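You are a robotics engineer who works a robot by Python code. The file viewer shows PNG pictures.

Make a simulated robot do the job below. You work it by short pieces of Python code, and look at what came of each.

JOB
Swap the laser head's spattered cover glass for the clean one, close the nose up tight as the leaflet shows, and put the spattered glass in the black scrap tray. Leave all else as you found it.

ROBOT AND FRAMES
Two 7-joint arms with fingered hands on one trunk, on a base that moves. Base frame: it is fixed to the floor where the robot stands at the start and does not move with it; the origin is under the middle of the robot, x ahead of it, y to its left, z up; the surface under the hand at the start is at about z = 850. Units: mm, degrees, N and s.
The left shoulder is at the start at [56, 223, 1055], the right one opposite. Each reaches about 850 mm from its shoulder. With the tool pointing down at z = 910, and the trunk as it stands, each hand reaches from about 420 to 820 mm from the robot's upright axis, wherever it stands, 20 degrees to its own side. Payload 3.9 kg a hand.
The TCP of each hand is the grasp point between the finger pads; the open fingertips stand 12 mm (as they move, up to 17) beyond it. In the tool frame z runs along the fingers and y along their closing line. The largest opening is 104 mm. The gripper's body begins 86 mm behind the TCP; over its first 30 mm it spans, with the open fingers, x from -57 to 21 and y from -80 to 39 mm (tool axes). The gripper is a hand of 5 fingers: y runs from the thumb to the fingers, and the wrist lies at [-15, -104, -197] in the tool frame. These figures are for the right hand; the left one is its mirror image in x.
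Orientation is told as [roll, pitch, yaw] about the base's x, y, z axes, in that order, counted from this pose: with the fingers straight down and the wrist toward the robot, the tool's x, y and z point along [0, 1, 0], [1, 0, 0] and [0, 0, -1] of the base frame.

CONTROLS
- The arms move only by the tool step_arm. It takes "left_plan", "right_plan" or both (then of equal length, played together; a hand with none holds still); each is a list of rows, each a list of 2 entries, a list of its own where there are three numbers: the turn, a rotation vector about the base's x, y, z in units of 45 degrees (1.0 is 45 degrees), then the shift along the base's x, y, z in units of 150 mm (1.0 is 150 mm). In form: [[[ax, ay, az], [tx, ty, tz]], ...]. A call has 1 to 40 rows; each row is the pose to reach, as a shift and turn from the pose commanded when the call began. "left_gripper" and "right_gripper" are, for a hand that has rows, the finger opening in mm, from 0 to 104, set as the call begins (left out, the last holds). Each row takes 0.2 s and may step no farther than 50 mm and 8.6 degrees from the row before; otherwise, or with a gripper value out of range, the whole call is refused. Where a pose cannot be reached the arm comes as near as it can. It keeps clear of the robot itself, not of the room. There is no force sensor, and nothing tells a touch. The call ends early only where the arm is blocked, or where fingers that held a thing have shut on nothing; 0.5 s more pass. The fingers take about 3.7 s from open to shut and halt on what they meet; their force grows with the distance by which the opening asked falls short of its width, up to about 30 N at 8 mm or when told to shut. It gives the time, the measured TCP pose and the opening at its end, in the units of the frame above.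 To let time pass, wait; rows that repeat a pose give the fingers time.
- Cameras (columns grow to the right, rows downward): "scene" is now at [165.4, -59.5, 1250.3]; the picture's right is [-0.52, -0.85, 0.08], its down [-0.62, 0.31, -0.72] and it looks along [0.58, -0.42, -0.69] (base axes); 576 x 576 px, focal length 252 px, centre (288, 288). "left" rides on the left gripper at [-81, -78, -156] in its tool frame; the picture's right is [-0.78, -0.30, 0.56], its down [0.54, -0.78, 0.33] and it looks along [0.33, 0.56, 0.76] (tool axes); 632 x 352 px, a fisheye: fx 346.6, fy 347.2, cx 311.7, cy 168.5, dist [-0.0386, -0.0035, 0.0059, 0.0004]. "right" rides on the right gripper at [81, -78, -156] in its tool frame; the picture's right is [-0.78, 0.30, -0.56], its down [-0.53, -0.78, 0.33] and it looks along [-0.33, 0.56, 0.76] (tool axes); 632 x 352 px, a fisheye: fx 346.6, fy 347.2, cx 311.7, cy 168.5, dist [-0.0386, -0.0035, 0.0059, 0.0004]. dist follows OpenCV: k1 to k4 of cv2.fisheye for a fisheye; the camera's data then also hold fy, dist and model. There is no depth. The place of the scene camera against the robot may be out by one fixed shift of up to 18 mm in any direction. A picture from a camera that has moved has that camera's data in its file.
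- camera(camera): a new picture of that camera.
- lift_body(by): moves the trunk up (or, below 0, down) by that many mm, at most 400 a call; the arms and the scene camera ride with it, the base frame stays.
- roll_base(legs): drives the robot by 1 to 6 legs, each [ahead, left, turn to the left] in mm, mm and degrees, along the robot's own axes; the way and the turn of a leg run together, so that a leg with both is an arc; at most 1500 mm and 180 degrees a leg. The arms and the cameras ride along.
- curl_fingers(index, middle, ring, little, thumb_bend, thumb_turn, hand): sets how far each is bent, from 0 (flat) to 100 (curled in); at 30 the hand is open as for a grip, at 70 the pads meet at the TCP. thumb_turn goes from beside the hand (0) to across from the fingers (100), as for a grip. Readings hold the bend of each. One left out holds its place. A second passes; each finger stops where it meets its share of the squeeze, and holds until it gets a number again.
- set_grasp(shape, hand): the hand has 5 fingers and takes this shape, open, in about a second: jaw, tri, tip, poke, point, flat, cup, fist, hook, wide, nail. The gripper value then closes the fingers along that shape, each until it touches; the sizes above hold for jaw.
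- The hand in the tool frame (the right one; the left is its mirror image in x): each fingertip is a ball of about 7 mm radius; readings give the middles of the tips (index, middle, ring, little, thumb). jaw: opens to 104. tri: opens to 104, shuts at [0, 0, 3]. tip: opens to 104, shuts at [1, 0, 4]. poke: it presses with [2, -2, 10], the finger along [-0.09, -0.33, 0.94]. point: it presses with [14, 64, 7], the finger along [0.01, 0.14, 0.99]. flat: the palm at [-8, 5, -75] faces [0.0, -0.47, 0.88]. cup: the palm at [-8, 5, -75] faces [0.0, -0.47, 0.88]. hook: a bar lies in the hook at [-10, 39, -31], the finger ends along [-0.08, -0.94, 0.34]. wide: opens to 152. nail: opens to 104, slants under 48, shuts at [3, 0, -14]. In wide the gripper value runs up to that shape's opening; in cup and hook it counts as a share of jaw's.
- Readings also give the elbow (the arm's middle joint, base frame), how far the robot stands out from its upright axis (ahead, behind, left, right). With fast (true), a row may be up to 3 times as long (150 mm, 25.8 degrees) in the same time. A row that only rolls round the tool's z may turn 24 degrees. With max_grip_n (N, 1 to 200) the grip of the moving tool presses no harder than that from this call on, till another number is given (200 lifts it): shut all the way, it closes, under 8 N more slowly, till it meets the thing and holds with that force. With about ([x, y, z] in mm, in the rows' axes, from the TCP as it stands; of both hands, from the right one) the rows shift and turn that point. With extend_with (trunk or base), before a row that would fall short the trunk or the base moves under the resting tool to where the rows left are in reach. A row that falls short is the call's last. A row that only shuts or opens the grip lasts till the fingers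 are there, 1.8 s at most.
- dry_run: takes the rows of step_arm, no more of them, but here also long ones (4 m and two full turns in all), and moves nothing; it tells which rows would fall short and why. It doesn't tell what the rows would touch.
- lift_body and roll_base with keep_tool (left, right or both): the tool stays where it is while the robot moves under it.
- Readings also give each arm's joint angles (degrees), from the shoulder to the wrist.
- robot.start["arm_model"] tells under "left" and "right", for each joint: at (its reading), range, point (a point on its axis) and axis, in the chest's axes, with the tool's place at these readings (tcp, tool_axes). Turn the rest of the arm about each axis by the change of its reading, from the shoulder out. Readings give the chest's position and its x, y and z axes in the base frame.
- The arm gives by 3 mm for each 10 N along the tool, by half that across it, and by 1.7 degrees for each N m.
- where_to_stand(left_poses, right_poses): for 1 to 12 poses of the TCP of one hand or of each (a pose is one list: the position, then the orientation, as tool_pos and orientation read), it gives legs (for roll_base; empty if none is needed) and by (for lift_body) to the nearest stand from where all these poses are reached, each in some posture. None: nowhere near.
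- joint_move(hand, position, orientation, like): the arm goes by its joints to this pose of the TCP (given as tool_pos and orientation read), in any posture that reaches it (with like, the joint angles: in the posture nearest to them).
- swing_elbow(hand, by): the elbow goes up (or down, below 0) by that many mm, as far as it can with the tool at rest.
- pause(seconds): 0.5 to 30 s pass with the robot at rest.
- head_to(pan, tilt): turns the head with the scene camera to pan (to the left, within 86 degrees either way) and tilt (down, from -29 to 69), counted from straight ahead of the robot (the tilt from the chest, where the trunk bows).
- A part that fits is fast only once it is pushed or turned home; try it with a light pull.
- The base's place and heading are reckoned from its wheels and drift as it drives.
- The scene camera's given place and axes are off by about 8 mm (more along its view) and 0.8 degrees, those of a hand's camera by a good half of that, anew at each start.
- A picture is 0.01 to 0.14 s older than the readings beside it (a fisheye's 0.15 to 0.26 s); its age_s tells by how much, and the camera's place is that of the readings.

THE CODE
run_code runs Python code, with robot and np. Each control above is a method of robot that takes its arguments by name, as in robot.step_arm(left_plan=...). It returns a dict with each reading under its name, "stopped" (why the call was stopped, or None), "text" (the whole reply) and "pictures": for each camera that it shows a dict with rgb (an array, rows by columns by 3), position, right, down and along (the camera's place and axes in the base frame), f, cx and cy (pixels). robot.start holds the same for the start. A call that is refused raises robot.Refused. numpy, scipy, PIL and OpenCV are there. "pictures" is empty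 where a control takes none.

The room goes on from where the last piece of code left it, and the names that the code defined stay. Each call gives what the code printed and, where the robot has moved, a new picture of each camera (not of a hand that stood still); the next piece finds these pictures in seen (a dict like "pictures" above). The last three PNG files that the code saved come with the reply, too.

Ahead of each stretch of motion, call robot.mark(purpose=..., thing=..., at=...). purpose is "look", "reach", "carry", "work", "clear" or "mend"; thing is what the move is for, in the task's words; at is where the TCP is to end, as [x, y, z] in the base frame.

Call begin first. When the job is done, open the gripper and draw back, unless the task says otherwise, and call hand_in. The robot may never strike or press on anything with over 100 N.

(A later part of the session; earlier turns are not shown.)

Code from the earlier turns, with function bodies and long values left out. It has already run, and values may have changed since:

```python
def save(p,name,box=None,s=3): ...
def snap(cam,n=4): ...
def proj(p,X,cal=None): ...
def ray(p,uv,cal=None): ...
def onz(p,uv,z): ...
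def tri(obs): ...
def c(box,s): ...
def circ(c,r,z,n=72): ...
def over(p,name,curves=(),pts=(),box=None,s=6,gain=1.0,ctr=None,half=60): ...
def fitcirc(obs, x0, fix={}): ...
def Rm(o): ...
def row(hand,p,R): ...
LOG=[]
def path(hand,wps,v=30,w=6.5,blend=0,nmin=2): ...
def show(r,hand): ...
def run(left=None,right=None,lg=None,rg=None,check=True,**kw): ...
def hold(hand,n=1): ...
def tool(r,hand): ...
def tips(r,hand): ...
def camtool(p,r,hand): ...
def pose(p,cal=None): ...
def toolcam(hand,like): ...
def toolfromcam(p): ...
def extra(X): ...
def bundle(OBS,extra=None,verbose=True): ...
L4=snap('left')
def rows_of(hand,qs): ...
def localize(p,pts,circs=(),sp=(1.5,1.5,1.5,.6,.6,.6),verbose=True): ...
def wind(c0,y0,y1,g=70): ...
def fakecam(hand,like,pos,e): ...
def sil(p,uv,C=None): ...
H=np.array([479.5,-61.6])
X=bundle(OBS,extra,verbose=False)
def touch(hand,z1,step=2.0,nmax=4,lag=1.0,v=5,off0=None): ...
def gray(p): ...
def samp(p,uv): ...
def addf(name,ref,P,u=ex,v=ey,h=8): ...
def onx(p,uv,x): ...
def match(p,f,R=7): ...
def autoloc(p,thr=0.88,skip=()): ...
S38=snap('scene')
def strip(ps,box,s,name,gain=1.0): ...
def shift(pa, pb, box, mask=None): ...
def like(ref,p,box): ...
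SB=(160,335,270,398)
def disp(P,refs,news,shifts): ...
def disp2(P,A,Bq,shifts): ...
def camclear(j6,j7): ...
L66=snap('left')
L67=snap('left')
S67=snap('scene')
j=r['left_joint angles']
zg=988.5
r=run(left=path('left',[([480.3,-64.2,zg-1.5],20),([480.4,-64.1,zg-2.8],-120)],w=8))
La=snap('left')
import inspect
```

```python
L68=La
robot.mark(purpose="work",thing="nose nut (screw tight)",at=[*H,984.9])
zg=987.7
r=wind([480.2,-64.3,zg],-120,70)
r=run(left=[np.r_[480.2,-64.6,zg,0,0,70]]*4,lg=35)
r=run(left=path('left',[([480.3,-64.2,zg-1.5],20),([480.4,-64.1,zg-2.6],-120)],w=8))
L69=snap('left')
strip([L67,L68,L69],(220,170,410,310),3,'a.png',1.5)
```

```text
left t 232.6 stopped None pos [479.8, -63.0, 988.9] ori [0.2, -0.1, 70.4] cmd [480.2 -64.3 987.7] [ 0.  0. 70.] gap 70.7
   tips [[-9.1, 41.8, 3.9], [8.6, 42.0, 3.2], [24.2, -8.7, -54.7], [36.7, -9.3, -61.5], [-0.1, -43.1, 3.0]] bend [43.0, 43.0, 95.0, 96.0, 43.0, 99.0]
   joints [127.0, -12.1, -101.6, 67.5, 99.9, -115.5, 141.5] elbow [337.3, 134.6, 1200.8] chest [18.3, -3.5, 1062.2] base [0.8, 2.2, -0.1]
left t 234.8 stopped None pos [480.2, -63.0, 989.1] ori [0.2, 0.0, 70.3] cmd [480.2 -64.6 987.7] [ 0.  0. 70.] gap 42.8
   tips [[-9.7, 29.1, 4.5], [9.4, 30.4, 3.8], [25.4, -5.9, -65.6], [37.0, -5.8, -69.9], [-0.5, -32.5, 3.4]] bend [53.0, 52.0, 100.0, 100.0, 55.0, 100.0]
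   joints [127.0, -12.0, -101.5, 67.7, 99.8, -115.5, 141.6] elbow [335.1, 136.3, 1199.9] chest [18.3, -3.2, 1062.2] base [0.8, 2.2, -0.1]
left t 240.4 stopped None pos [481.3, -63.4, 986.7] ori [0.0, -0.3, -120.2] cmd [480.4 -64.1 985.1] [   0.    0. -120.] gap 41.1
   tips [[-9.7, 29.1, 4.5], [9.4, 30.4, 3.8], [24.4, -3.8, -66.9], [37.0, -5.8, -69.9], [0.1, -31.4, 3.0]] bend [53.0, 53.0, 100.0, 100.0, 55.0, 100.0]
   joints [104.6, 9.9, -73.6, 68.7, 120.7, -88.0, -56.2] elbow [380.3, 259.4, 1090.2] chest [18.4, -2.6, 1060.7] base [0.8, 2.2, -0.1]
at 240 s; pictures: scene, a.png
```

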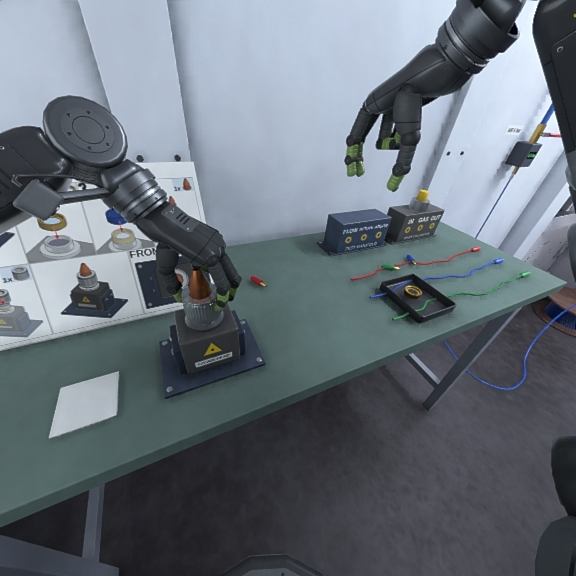

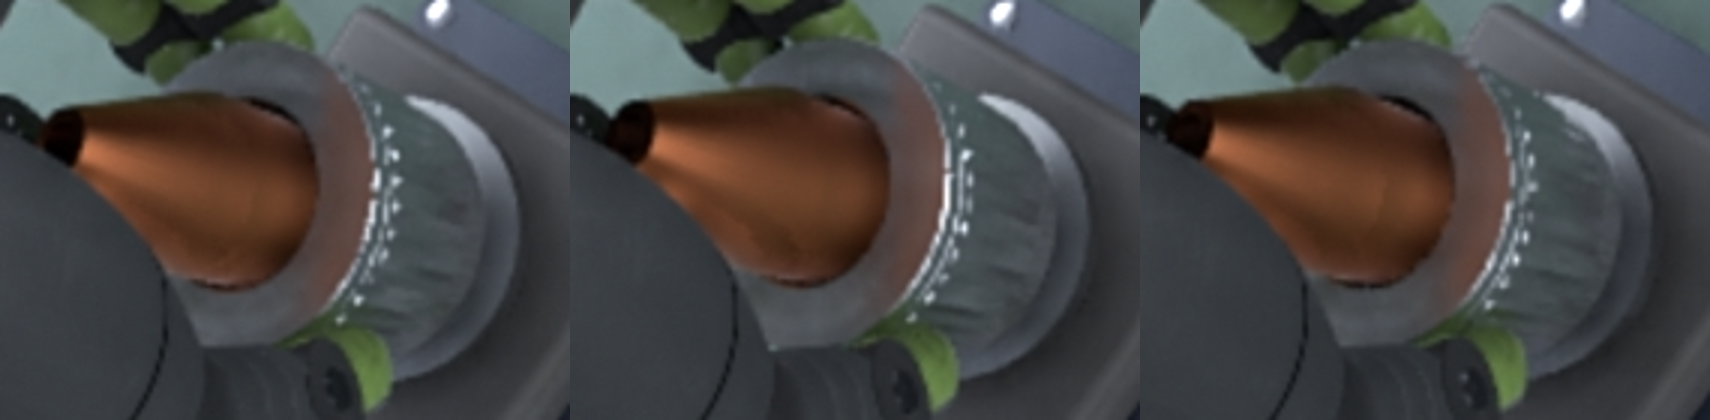

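```python
robot.mark(purpose="work",thing="nose nut (screw tight)",at=[*H,984.5])
zg=986.9
r=wind([480.2,-64.3,zg],-120,70)
r=run(left=[np.r_[480.2,-64.6,zg,0,0,70]]*4,lg=35)
r=run(left=path('left',[([480.3,-64.2,zg-1.4],20),([480.4,-64.1,zg-2.4],-120)],w=8))
L70=snap('left')
strip([L68,L69,L70],(220,170,410,310),3,'a.png',1.5)
```

```text
left t 244.8 stopped None pos [479.5, -63.3, 987.9] ori [0.3, 0.1, 70.0] cmd [480.2 -64.3 986.9] [ 0.  0. 70.] gap 71.7
   tips [[-9.1, 42.4, 4.2], [9.0, 43.1, 3.9], [25.2, -6.4, -54.3], [36.8, -7.8, -62.0], [-0.2, -43.4, 3.1]] bend [42.0, 42.0, 95.0, 96.0, 43.0, 99.0]
   joints [126.9, -12.0, -101.3, 67.7, 99.6, -115.7, 141.4] elbow [339.9, 137.9, 1198.0] chest [17.9, -3.4, 1061.7] base [0.8, 2.2, -0.1]
left t 246.9 stopped None pos [479.6, -63.2, 987.4] ori [0.2, 0.0, 69.9] cmd [480.2 -64.6 986.9] [ 0.  0. 70.] gap 40.9
   tips [[-8.3, 29.5, 3.2], [8.6, 28.9, 4.6], [24.5, -4.9, -64.9], [37.3, -6.2, -71.0], [1.8, -32.3, 2.6]] bend [53.0, 53.0, 100.0, 100.0, 55.0, 100.0]
   joints [126.8, -12.1, -101.3, 67.6, 99.5, -115.7, 141.3] elbow [336.1, 134.2, 1197.3] chest [19.3, -2.0, 1062.8] base [0.8, 2.2, -0.1]
left t 252.5 stopped None pos [480.1, -62.8, 985.7] ori [0.1, -0.4, -120.3] cmd [480.4 -64.1 984.5] [   0.    0. -120.] gap 41.5
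   tips [[-9.1, 30.1, 4.0], [8.6, 28.9, 4.6], [25.3, -3.5, -66.0], [37.1, -4.8, -70.2], [-0.3, -31.8, 3.0]] bend [52.0, 53.0, 100.0, 100.0, 55.0, 100.0]
   joints [103.9, 9.9, -72.9, 68.9, 119.9, -88.1, -56.1] elbow [379.5, 262.4, 1092.1] chest [18.7, -0.0, 1062.1] base [0.8, 2.2, -0.1]
at 253 s; pictures: scene, a.png
```

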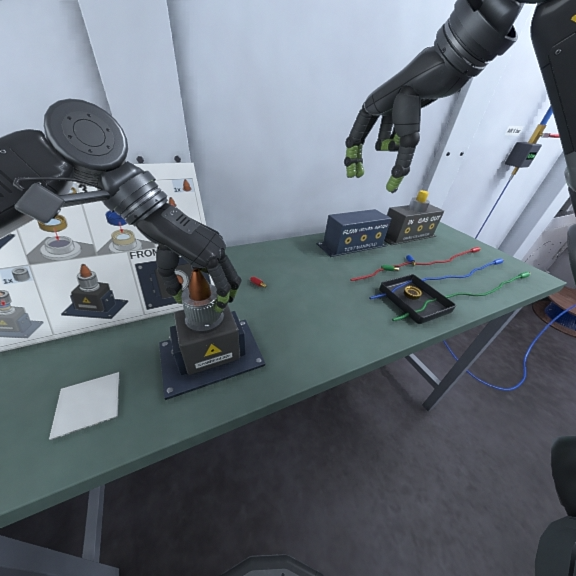

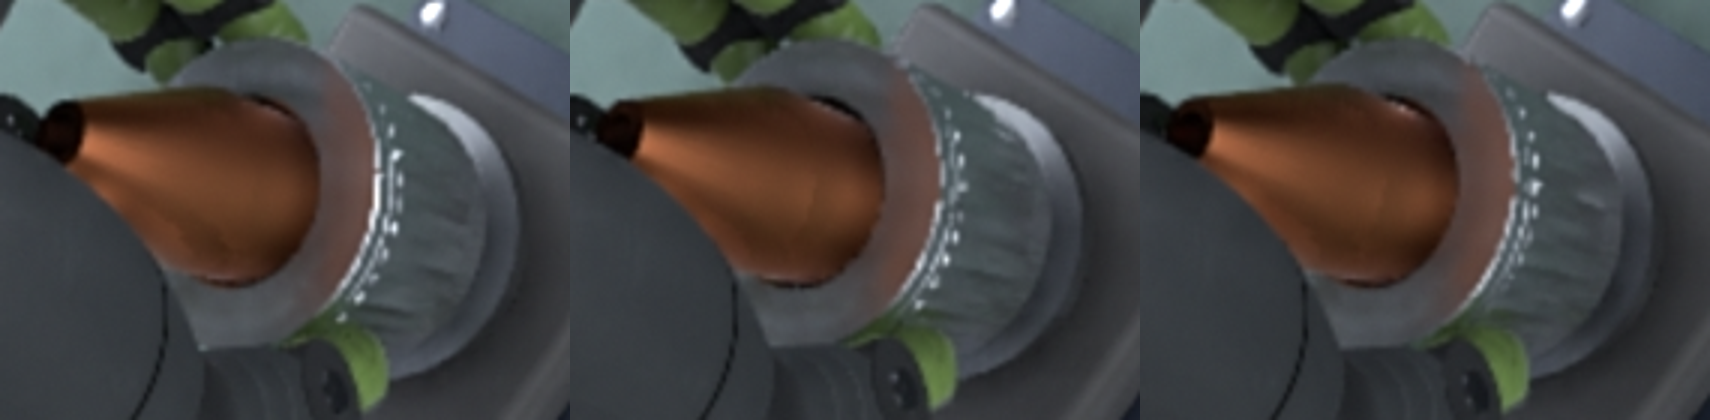

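```python
robot.mark(purpose="work",thing="nose nut (screw tight)",at=[*H,984.0])
zg=986.1
r=wind([480.2,-64.3,zg],-120,70)
r=run(left=[np.r_[480.2,-64.6,zg,0,0,70]]*4,lg=35)
r=run(left=path('left',[([480.3,-64.2,zg-1.2],20),([480.4,-64.1,zg-2.1],-120)],w=8))
L71=snap('left')
strip([L69,L70,L71],(220,170,410,310),3,'a.png',1.5)
```

```text
left t 257.0 stopped None pos [479.5, -63.0, 987.9] ori [0.0, 0.1, 70.3] cmd [480.2 -64.3 986.1] [ 0.  0. 70.] gap 71.5
   tips [[-9.3, 42.1, 3.6], [9.0, 41.5, 4.6], [24.5, -7.1, -55.1], [37.0, -9.8, -62.4], [0.2, -43.3, 2.7]] bend [43.0, 43.0, 95.0, 96.0, 43.0, 99.0]
   joints [126.8, -11.9, -101.2, 67.9, 99.5, -115.8, 142.0] elbow [336.8, 137.8, 1197.8] chest [18.0, -1.9, 1061.2] base [0.8, 2.2, -0.1]
left t 259.2 stopped None pos [480.2, -63.8, 987.0] ori [0.0, 0.1, 70.2] cmd [480.2 -64.6 986.1] [ 0.  0. 70.] gap 40.8
   tips [[-8.5, 29.2, 3.7], [9.1, 30.1, 3.9], [25.1, -6.0, -65.3], [37.5, -7.1, -70.1], [0.3, -30.5, 3.5]] bend [53.0, 53.0, 100.0, 100.0, 55.0, 100.0]
   joints [126.8, -12.0, -101.2, 67.8, 99.4, -115.8, 141.8] elbow [336.8, 137.8, 1197.8] chest [18.1, -1.9, 1061.2] base [0.8, 2.2, -0.1]
left t 264.7 stopped None pos [479.6, -63.5, 985.8] ori [0.4, -0.3, -119.9] cmd [480.4 -64.1 984. ] [   0.    0. -120.] gap 41.0
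   tips [[-8.5, 29.2, 3.7], [8.3, 28.7, 3.7], [25.2, -3.7, -65.1], [36.5, -5.8, -70.9], [0.3, -30.5, 3.5]] bend [53.0, 53.0, 100.0, 100.0, 55.0, 100.0]
   joints [104.4, 10.1, -73.7, 69.1, 120.4, -87.4, -56.1] elbow [378.6, 261.4, 1092.8] chest [17.8, -1.9, 1063.1] base [0.8, 2.2, -0.1]
at 265 s; pictures: scene, a.png
```

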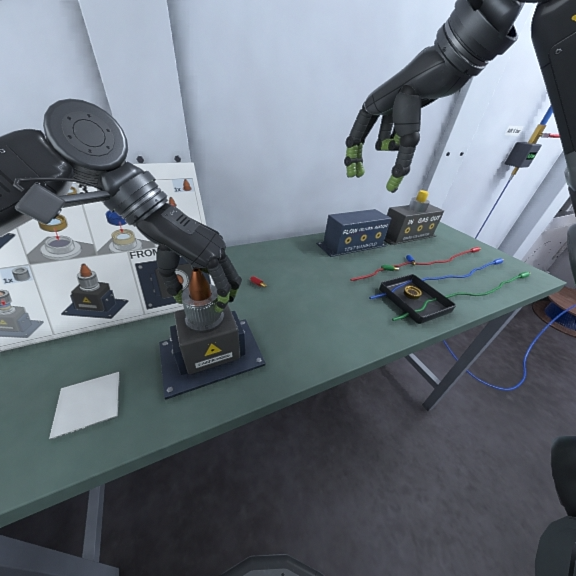

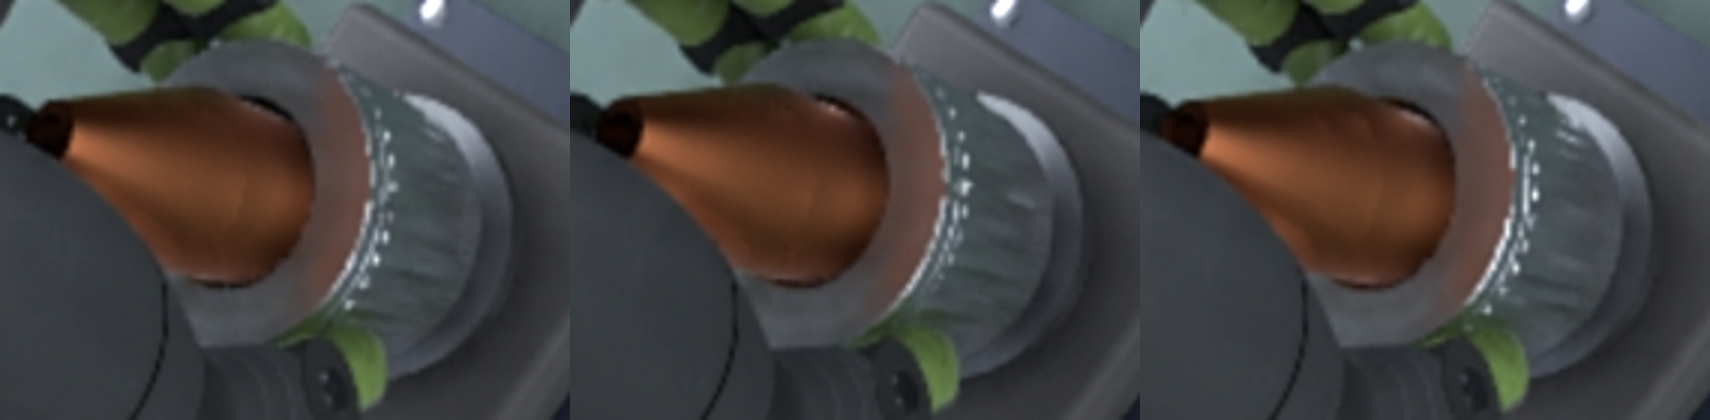

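```python
robot.mark(purpose="work",thing="nose nut (screw tight)",at=[*H,984.3])
zg=985.3
r=wind([480.2,-64.3,zg],-120,70)
r=run(left=[np.r_[480.2,-64.6,zg,0,0,70]]*4,lg=30)
L72=snap('left');S72=snap('scene')
r=run(left=path('left',[([480.3,-64.2,zg-1.0],-15)],w=7))
L73=snap('left');S73=snap('scene')
strip([L72,L73],(220,170,410,310),4,'a.png',1.5)
strip([S72,S73],(164,255,244,345),8,'b.png',1.2)
```

```text
left t 269.2 stopped None pos [480.3, -63.3, 985.5] ori [0.1, -0.2, 70.3] cmd [480.2 -64.3 985.3] [ 0.  0. 70.] gap 72.2
   tips [[-10.1, 42.0, 3.9], [9.0, 41.8, 4.0], [25.7, -7.4, -54.8], [36.0, -7.8, -62.4], [0.4, -43.3, 2.7]] bend [43.0, 43.0, 95.0, 96.0, 42.0, 99.0]
   joints [126.3, -12.2, -101.0, 67.5, 99.0, -116.2, 141.8] elbow [340.1, 133.6, 1198.1] chest [18.0, -2.1, 1061.6] base [0.8, 2.2, -0.1]
left t 271.0 stopped None pos [480.4, -63.6, 985.1] ori [0.1, -0.2, 70.1] cmd [480.2 -64.6 985.3] [ 0.  0. 70.] gap 39.0
   tips [[-8.9, 30.6, 4.1], [10.1, 29.0, 4.1], [25.3, -5.9, -63.9], [36.4, -6.2, -69.2], [1.1, -31.2, 3.0]] bend [52.0, 53.0, 100.0, 100.0, 57.0, 100.0]
   joints [126.6, -12.3, -101.7, 67.5, 99.6, -115.5, 141.5] elbow [338.3, 134.7, 1199.0] chest [17.5, -1.8, 1063.7] base [0.8, 2.2, -0.1]
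left t 274.3 stopped None pos [481.4, -61.5, 985.4] ori [0.2, 0.1, -14.2] cmd [480.3 -64.2 984.3] [  0.   0. -15.] gap 38.8
   tips [[-8.9, 30.6, 4.1], [9.9, 27.6, 4.2], [25.6, -3.8, -65.5], [36.9, -6.0, -71.4], [-4.3, -30.9, 2.7]] bend [52.0, 54.0, 100.0, 100.0, 55.0, 99.0]
   joints [122.4, 13.7, -91.6, 102.5, 76.6, -79.9, 77.7] elbow [354.5, 279.9, 1180.9] chest [18.3, -0.5, 1060.6] base [0.8, 2.3, -0.1]
at 274 s; pictures: scene, left, a.png, b.png
```

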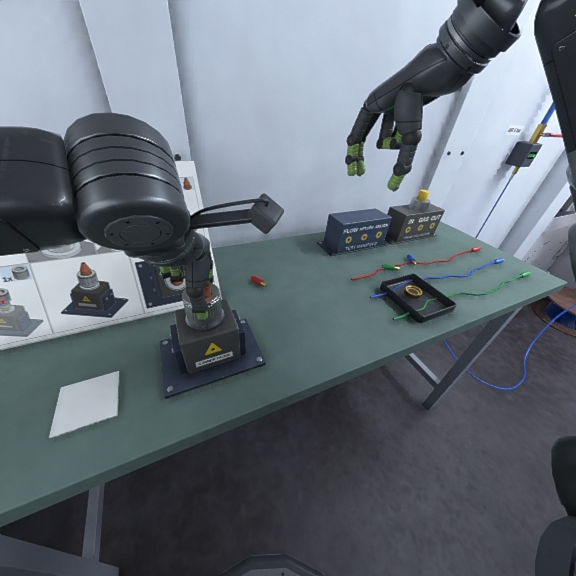

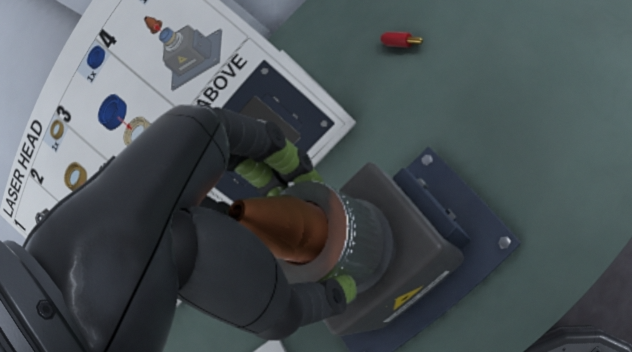

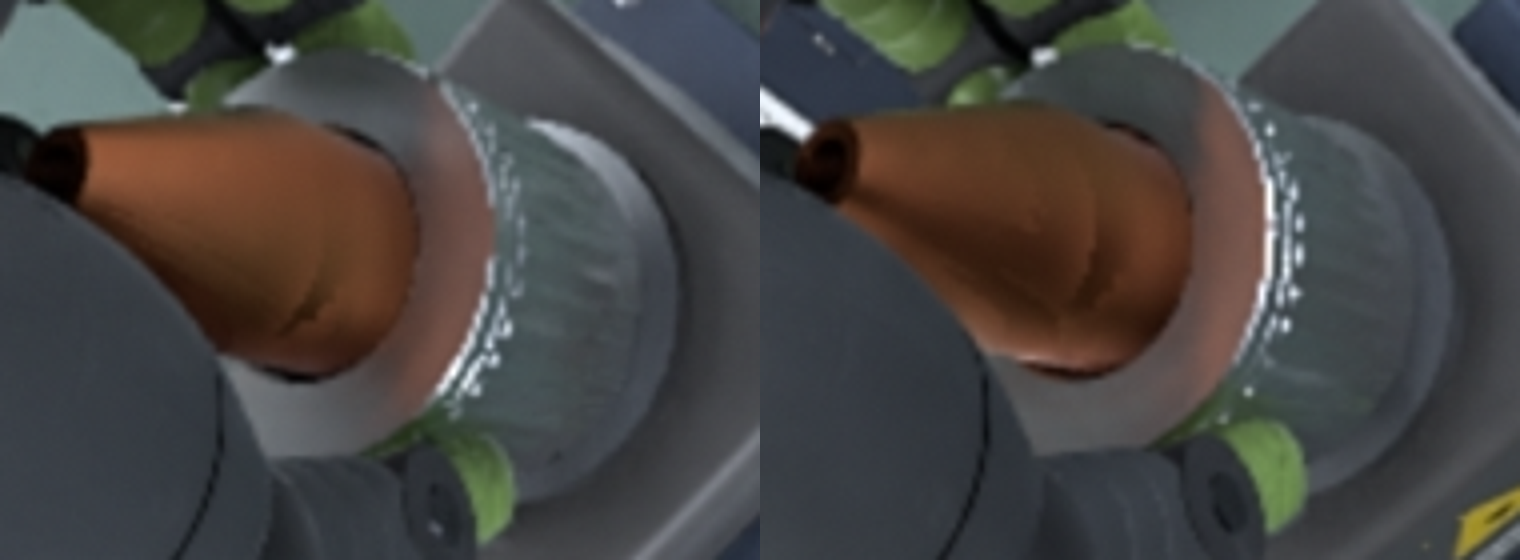

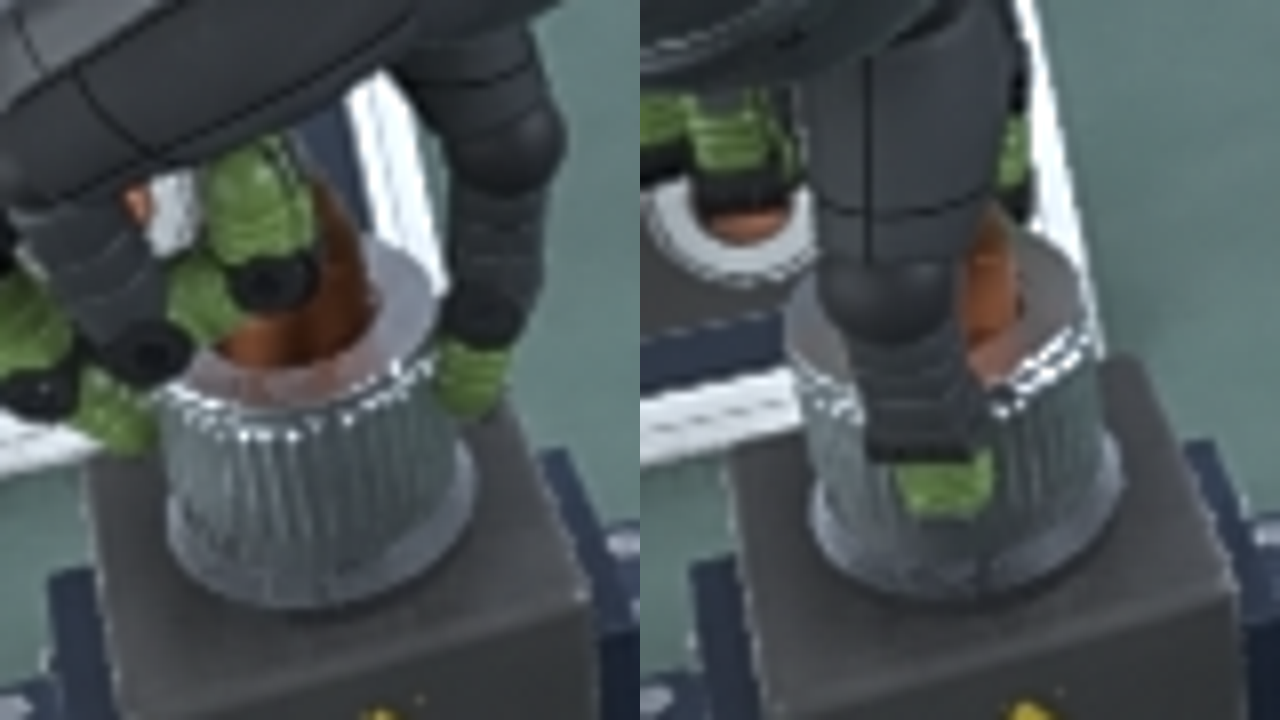

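```python
r=run(left=path('left',[([480.3,-64.2,984.3],-35)],w=4))
L74=snap('left');S74=snap('scene')
strip([L73,L74],(220,170,410,310),4,'a.png',1.5)
strip([S73,S74],(164,255,244,345),8,'b.png',1.2)
```

```text
left t 276.0 stopped None pos [482.9, -58.1, 985.3] ori [0.2, 0.0, -32.5] cmd [480.3 -64.2 984.3] [  0.   0. -35.] gap 38.7
   tips [[-9.1, 29.8, 4.4], [10.6, 25.7, 3.8], [25.6, -3.8, -65.5], [36.9, -6.0, -71.4], [-6.7, -31.8, 3.6]] bend [52.0, 56.0, 100.0, 100.0, 55.0, 97.0]
   joints [119.1, 18.5, -89.3, 102.7, 79.6, -70.8, 56.7] elbow [352.1, 305.7, 1164.2] chest [18.0, -0.9, 1061.7] base [0.9, 2.2, -0.1]
at 276 s; pictures: scene, left, a.png, b.png
```

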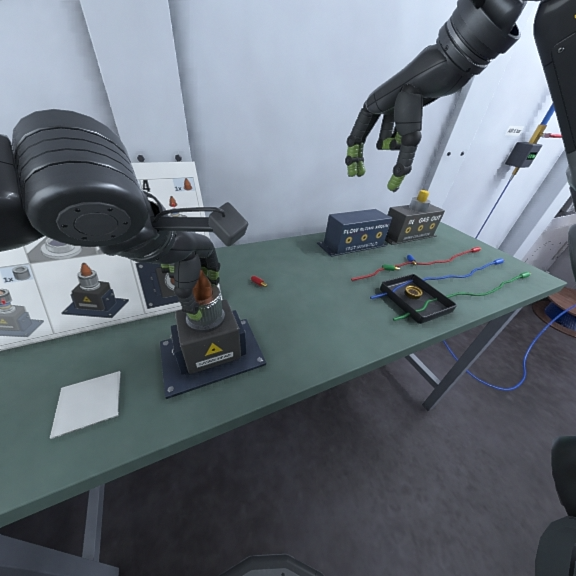

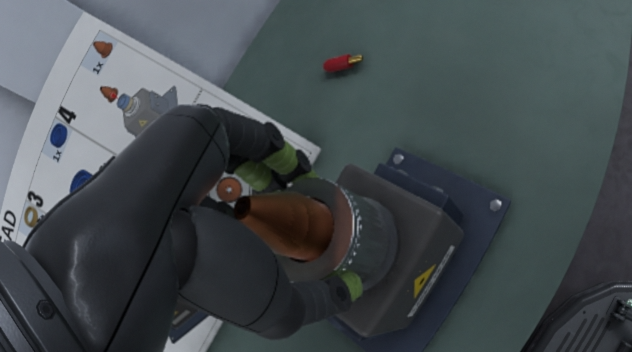

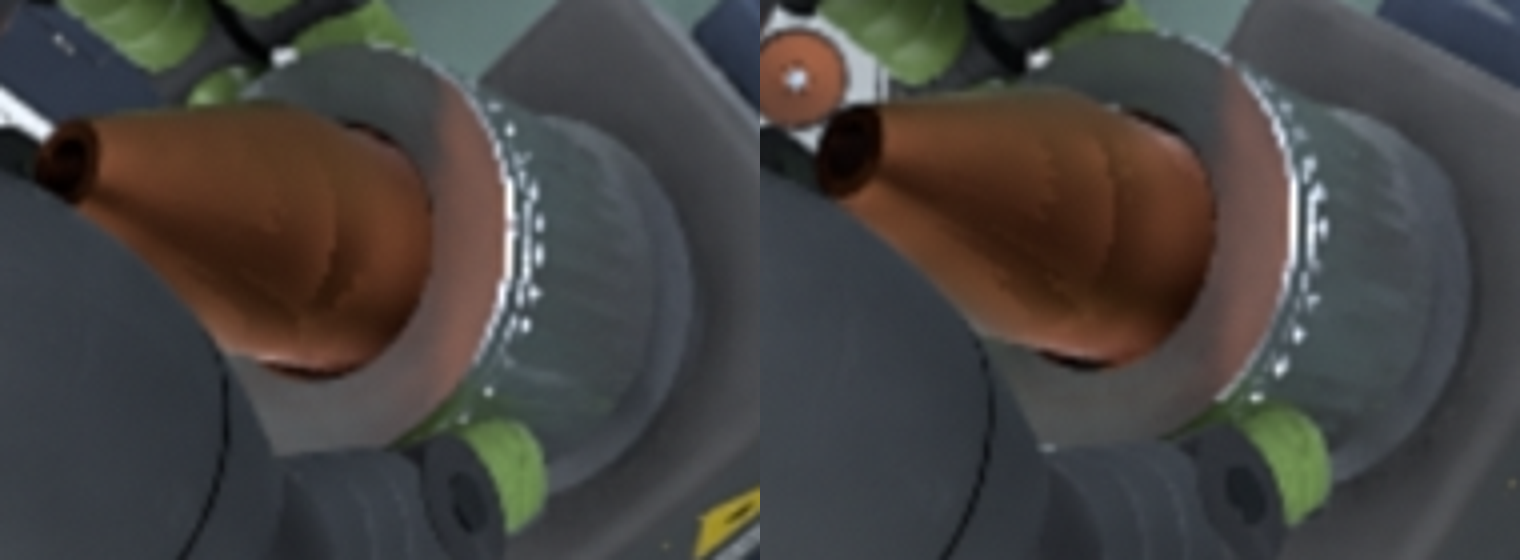

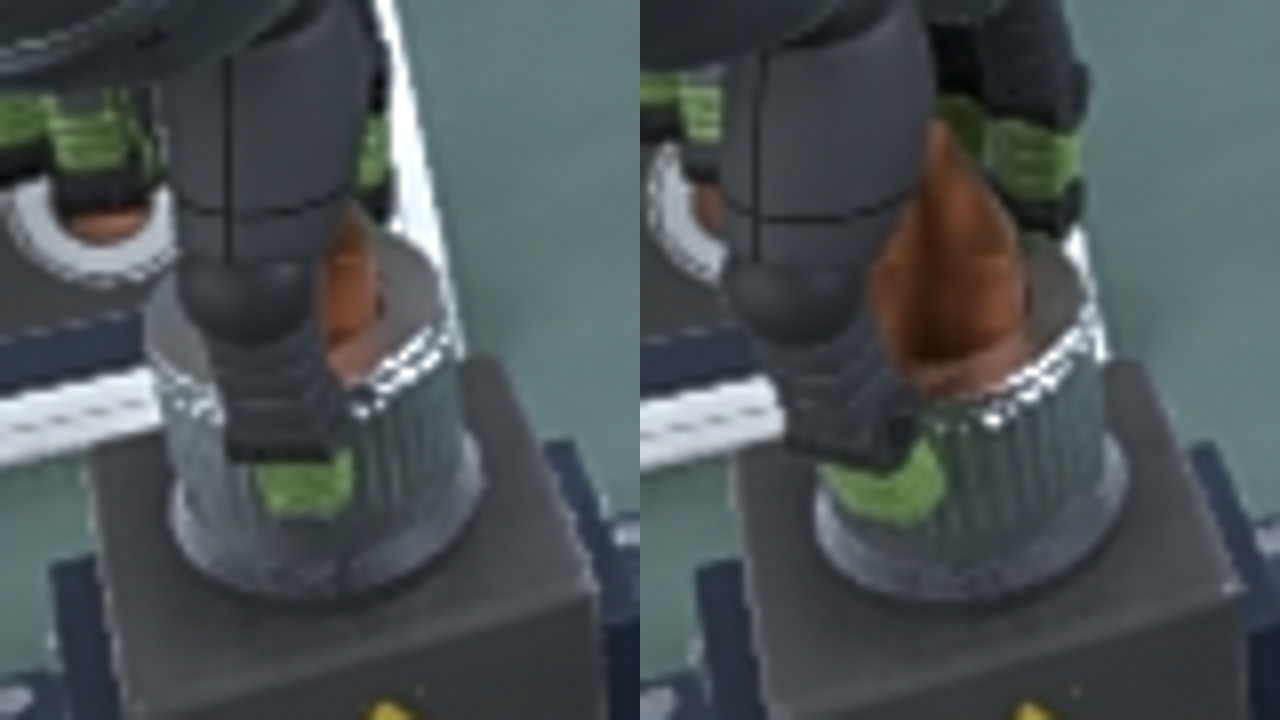

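```python
for r_ in LOG[:16]:
    print(r_['t'],r_['left_tool_pos'],r_['left_orientation'],r_['left_finger_gap'],r_['left_fingertips'][4],r_['stopped'])
def avg(cam,n=8):
    ps=[snap(cam) for _ in range(n)]
    p=dict(ps[-1]); p['rgb']=np.mean([q['rgb'].astype(float) for q in ps],0); return p
strip([L4,L74],(200,130,420,352),4,'a.png',1.5)
```

```text
6.1 [509.1, 16.2, 1111.2] [0.3, 0.2, -79.8] 81.9 [0.2, -49.2, 3.3] None
8.8 [479.3, -58.8, 1068.1] [-0.3, 0.1, -140.0] 81.9 [0.2, -49.2, 3.3] None
10.6 [479.2, -61.6, 986.8] [-0.3, -0.2, -149.9] 71.9 [0.3, -43.6, 3.5] None
12.6 [479.3, -61.8, 986.3] [-0.3, -0.2, -149.8] 45.6 [-0.4, -31.3, 2.9] None
16.2 [479.5, -62.0, 986.9] [-0.3, 0.0, -40.0] 39.1 [-1.9, -29.7, 3.6] None
19.6 [480.2, -62.4, 987.9] [-0.4, 0.1, 69.8] 38.9 [-0.8, -30.4, 2.6] None
25.5 [479.2, -60.8, 990.0] [-0.1, -0.3, -144.9] 68.6 [-0.5, -43.3, 3.6] None
26.6 [480.2, -62.4, 987.3] [0.0, 0.1, -144.9] 43.7 [0.0, -31.3, 3.7] None
31.3 [480.0, -63.8, 989.3] [0.0, 0.4, 0.0] 41.3 [-0.9, -31.7, 3.6] None
33.8 [480.3, -63.9, 989.6] [0.0, 0.4, 65.0] 40.7 [0.0, -32.3, 3.3] None
34.6 [479.9, -61.9, 990.4] [0.1, 0.4, 65.0] 40.7 [0.0, -32.3, 3.3] None
39.5 [479.7, -62.3, 988.7] [0.1, -0.2, -145.1] 69.5 [-0.1, -43.0, 3.6] None
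40.5 [479.8, -62.4, 988.2] [0.0, -0.1, -145.0] 44.6 [-1.1, -30.5, 2.9] None
44.4 [479.9, -60.5, 989.3] [-0.2, 0.1, -25.2] 41.1 [-1.7, -31.2, 3.0] None
47.7 [480.0, -61.6, 990.4] [-0.1, 0.2, 65.1] 40.1 [0.1, -32.0, 3.2] None
52.5 [480.1, -62.4, 990.0] [0.0, 0.0, -144.8] 69.2 [-0.3, -43.5, 2.5] None
at 276 s; pictures: a.png
```

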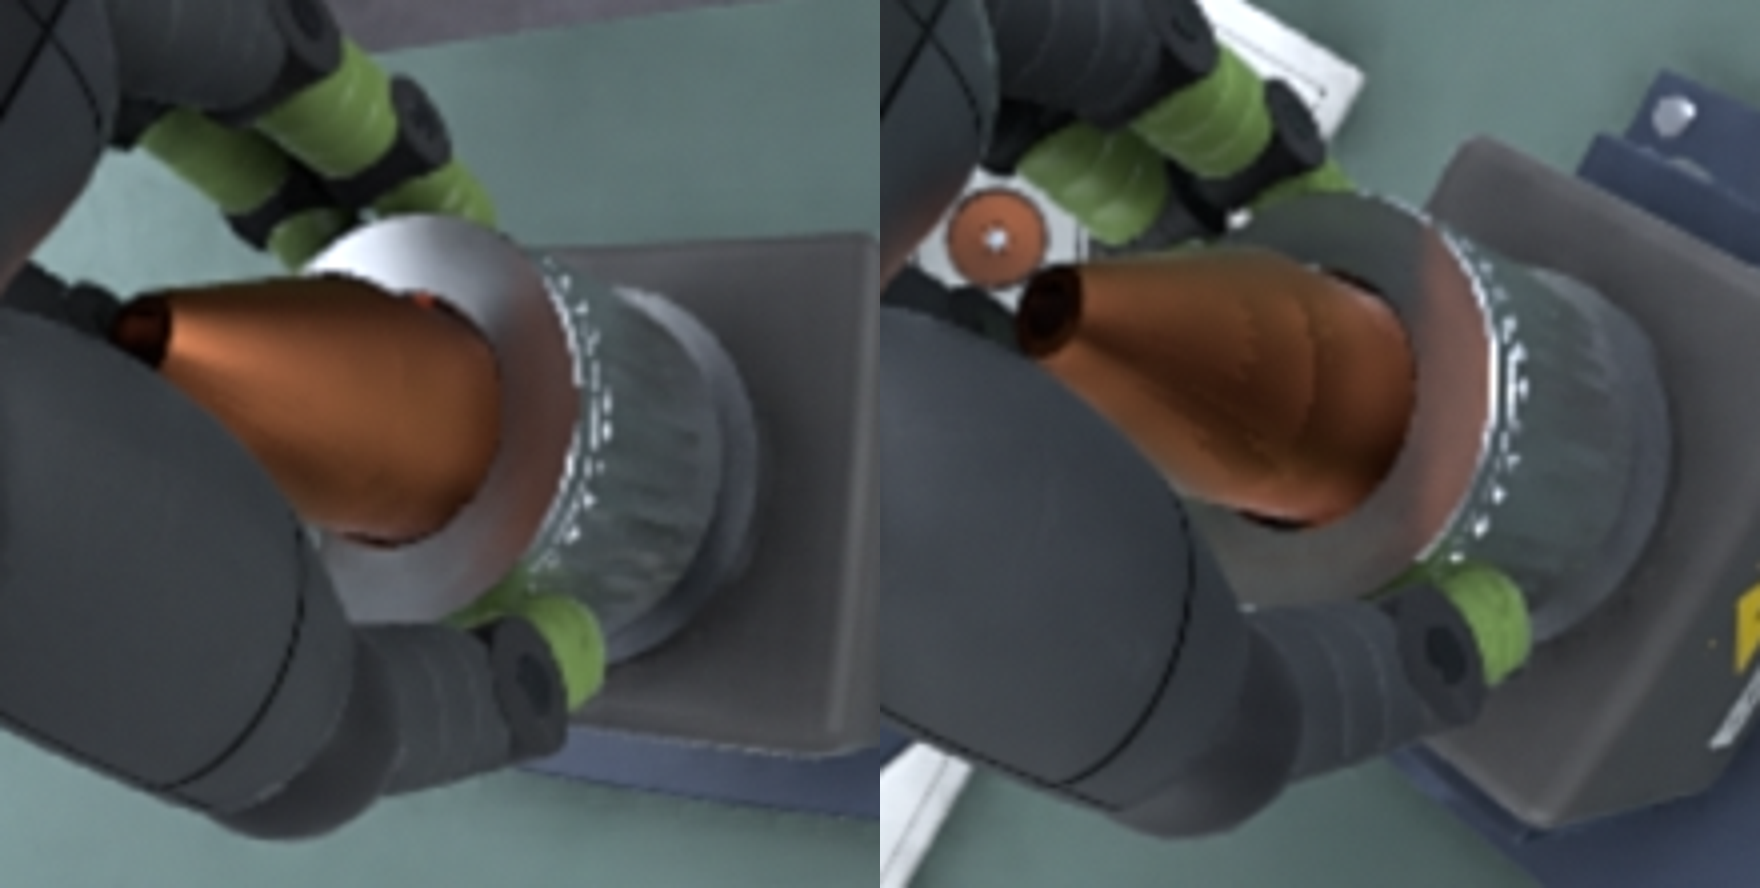

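```python
S74=snap('scene',8)
r=run(left=path('left',[([480.3,-64.2,984.3],-43)],w=4))
L75=snap('left');S75=snap('scene',8)
strip([L74,L75],(220,170,410,310),4,'a.png',1.5)
strip([S73,S74,S75],(180,285,235,340),10,'b.png',1.3)
```

```text
left t 277.3 stopped None pos [489.9, -56.3, 985.2] ori [0.1, -0.1, -42.5] cmd [480.3 -64.2 984.3] [  0.   0. -43.] gap 33.1
   tips [[-8.7, 28.6, 4.3], [8.5, 21.2, 2.7], [25.6, -3.8, -65.5], [36.9, -6.0, -71.4], [17.1, -16.9, -0.9]] bend [53.0, 59.0, 100.0, 100.0, 58.0, 100.0]
   joints [116.7, 20.6, -87.2, 101.4, 82.8, -67.2, 43.5] elbow [352.2, 321.5, 1151.3] chest [22.2, 0.5, 1061.2] base [1.0, 2.3, -0.1]
at 277 s; pictures: scene, left, a.png, b.png
```

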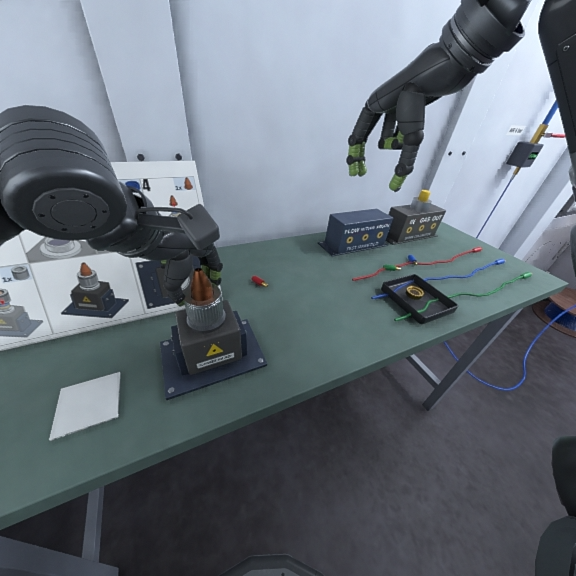

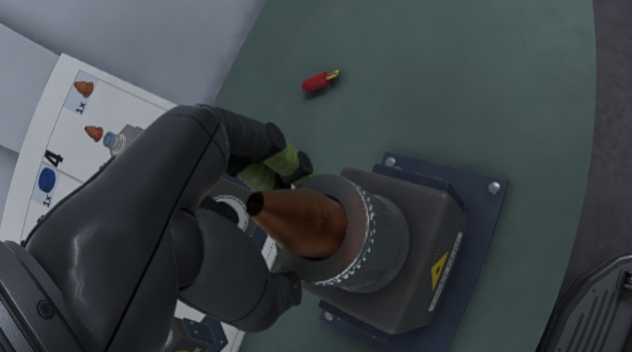

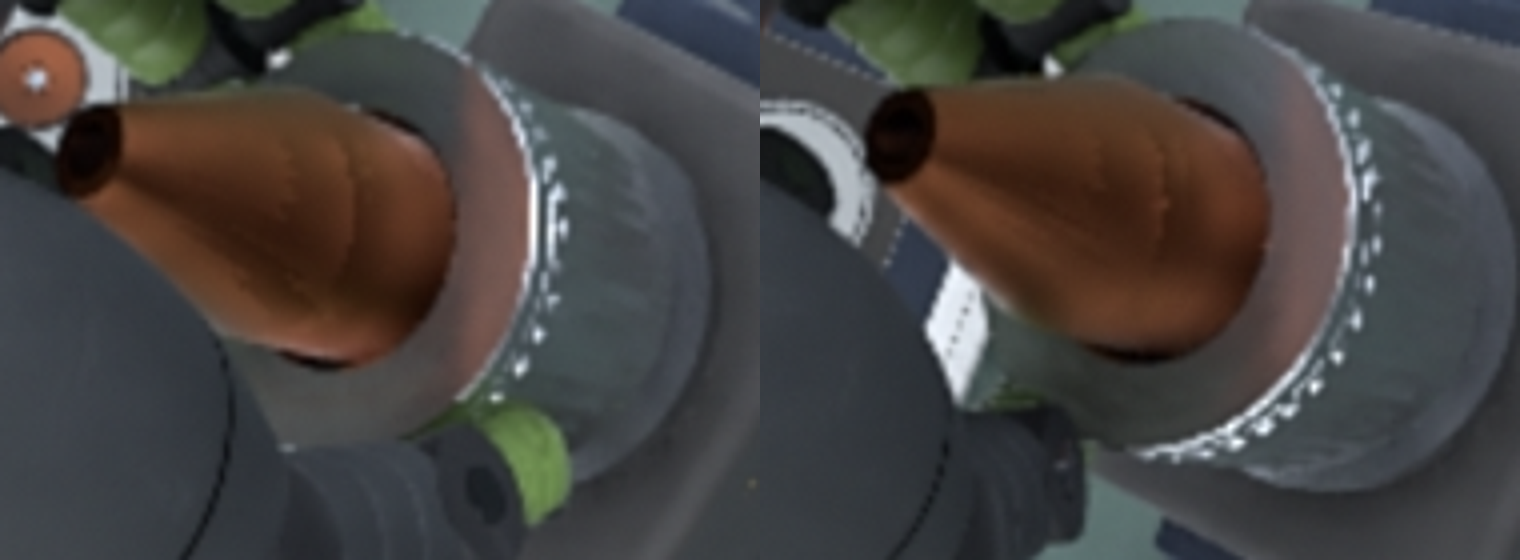

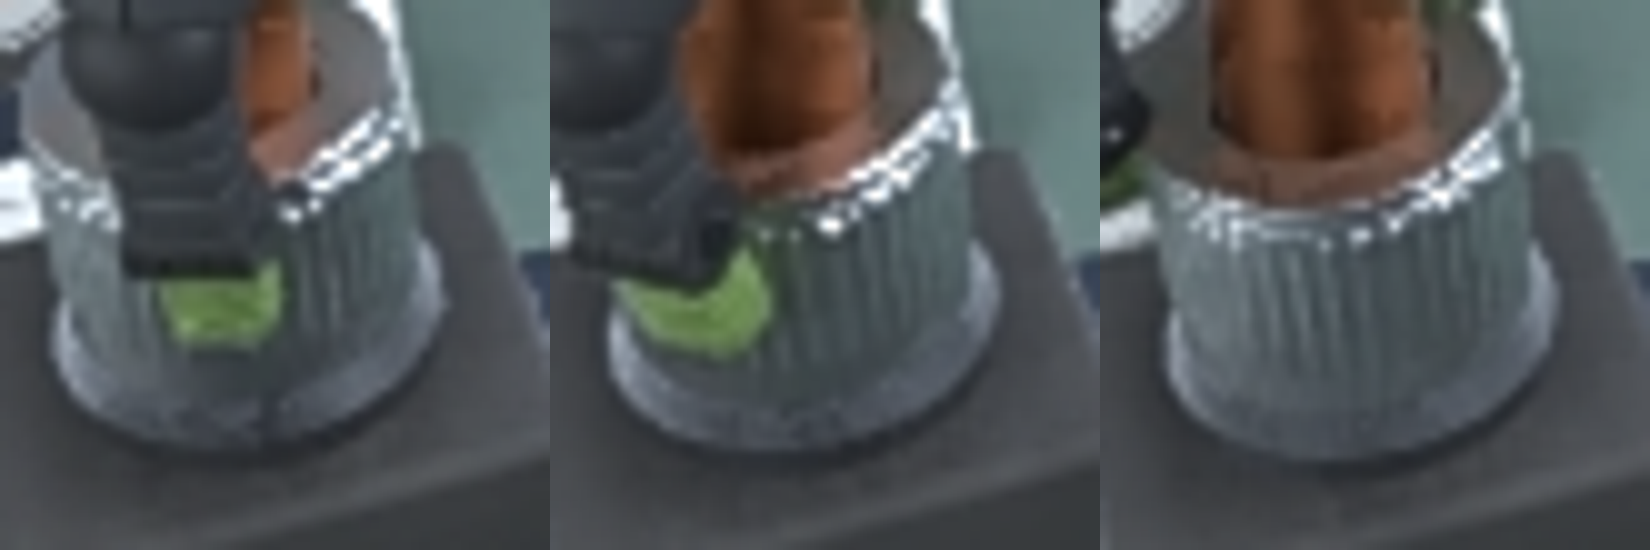

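```python
robot.mark(purpose="clear",thing="nose nut",at=[490,-56.5,985])
r=run(left=[np.r_[490.3,-56.5,984.5,0,0,-43]]*6,lg=85)
L76=snap('left');S76=snap('scene',8)
strip([S74,S75,S76],(180,285,235,340),10,'b.png',1.3)
```

```text
left t 278.7 stopped None pos [489.8, -55.6, 984.5] ori [-0.3, 0.1, -42.9] cmd [490.3 -56.5 984.5] [  0.   0. -43.] gap 84.5
   tips [[-8.7, 50.0, 4.6], [9.2, 48.5, 4.0], [25.5, -6.4, -56.1], [35.5, -8.1, -62.8], [0.0, -51.2, 3.3]] bend [37.0, 38.0, 95.0, 96.0, 38.0, 98.0]
   joints [116.0, 21.1, -87.0, 100.5, 83.7, -66.8, 41.6] elbow [353.8, 323.0, 1147.1] chest [18.2, -2.6, 1061.3] base [0.8, 2.2, -0.1]
at 279 s; pictures: scene, left, b.png
```

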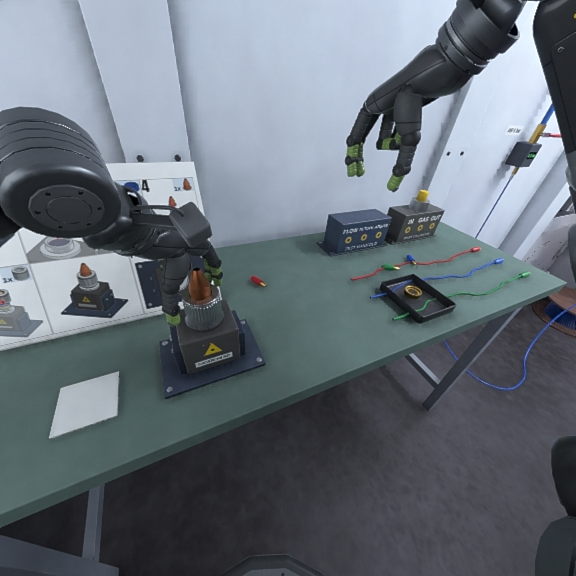

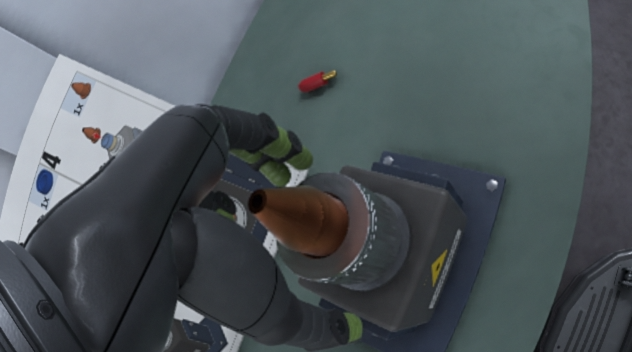

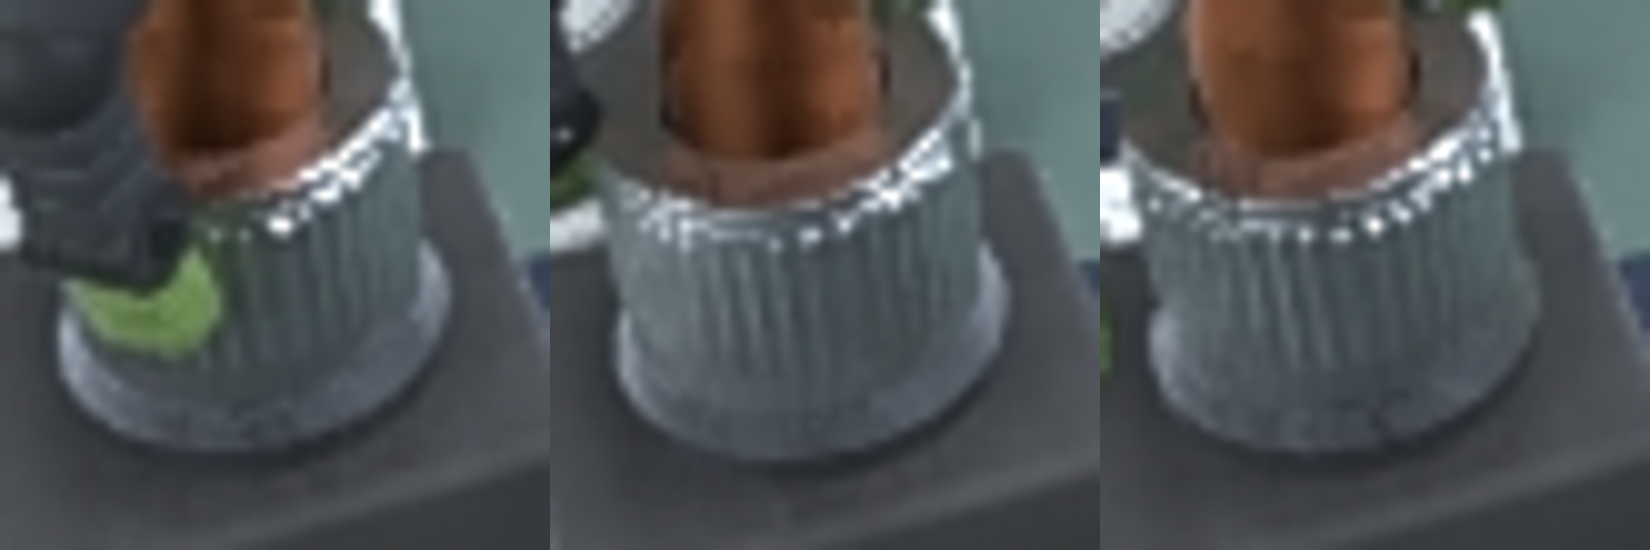

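```python
robot.mark(purpose="clear",thing="laser head",at=[490,130,1130])
r=run(left=path('left',[([490.3,-56.5,1105],-43),([490,130,1130],-30)],v=25,blend=25))
L77=snap('left');S77=snap('scene',8)
over(like(S38,S77,SB),'b.png',[circ(H,26.8,958),circ(H,26.8,1000.8)],pts=[X['tip']],box=(154,240,244,340),s=9)
save(S77,'a.png',(0,140,576,460),3)
```

```text
left t 282.9 stopped None pos [490.0, 130.5, 1129.9] ori [-0.2, 0.0, -29.8] cmd [ 490.  130. 1130.] [  0.   0. -30.] gap 83.6
   tips [[-8.7, 50.0, 4.6], [9.2, 48.5, 4.0], [25.5, -6.4, -56.1], [35.5, -8.1, -62.8], [-0.1, -49.3, 2.8]] bend [37.0, 37.0, 95.0, 96.0, 38.0, 99.0]
   joints [129.4, 42.7, -79.1, 97.9, 99.0, -84.6, 30.7] elbow [272.7, 434.9, 1188.9] chest [17.8, -0.3, 1060.8] base [0.8, 2.2, -0.1]
b.png box (154, 240, 244, 340) s 9
at 283 s; pictures: scene, left, b.png, a.png
```

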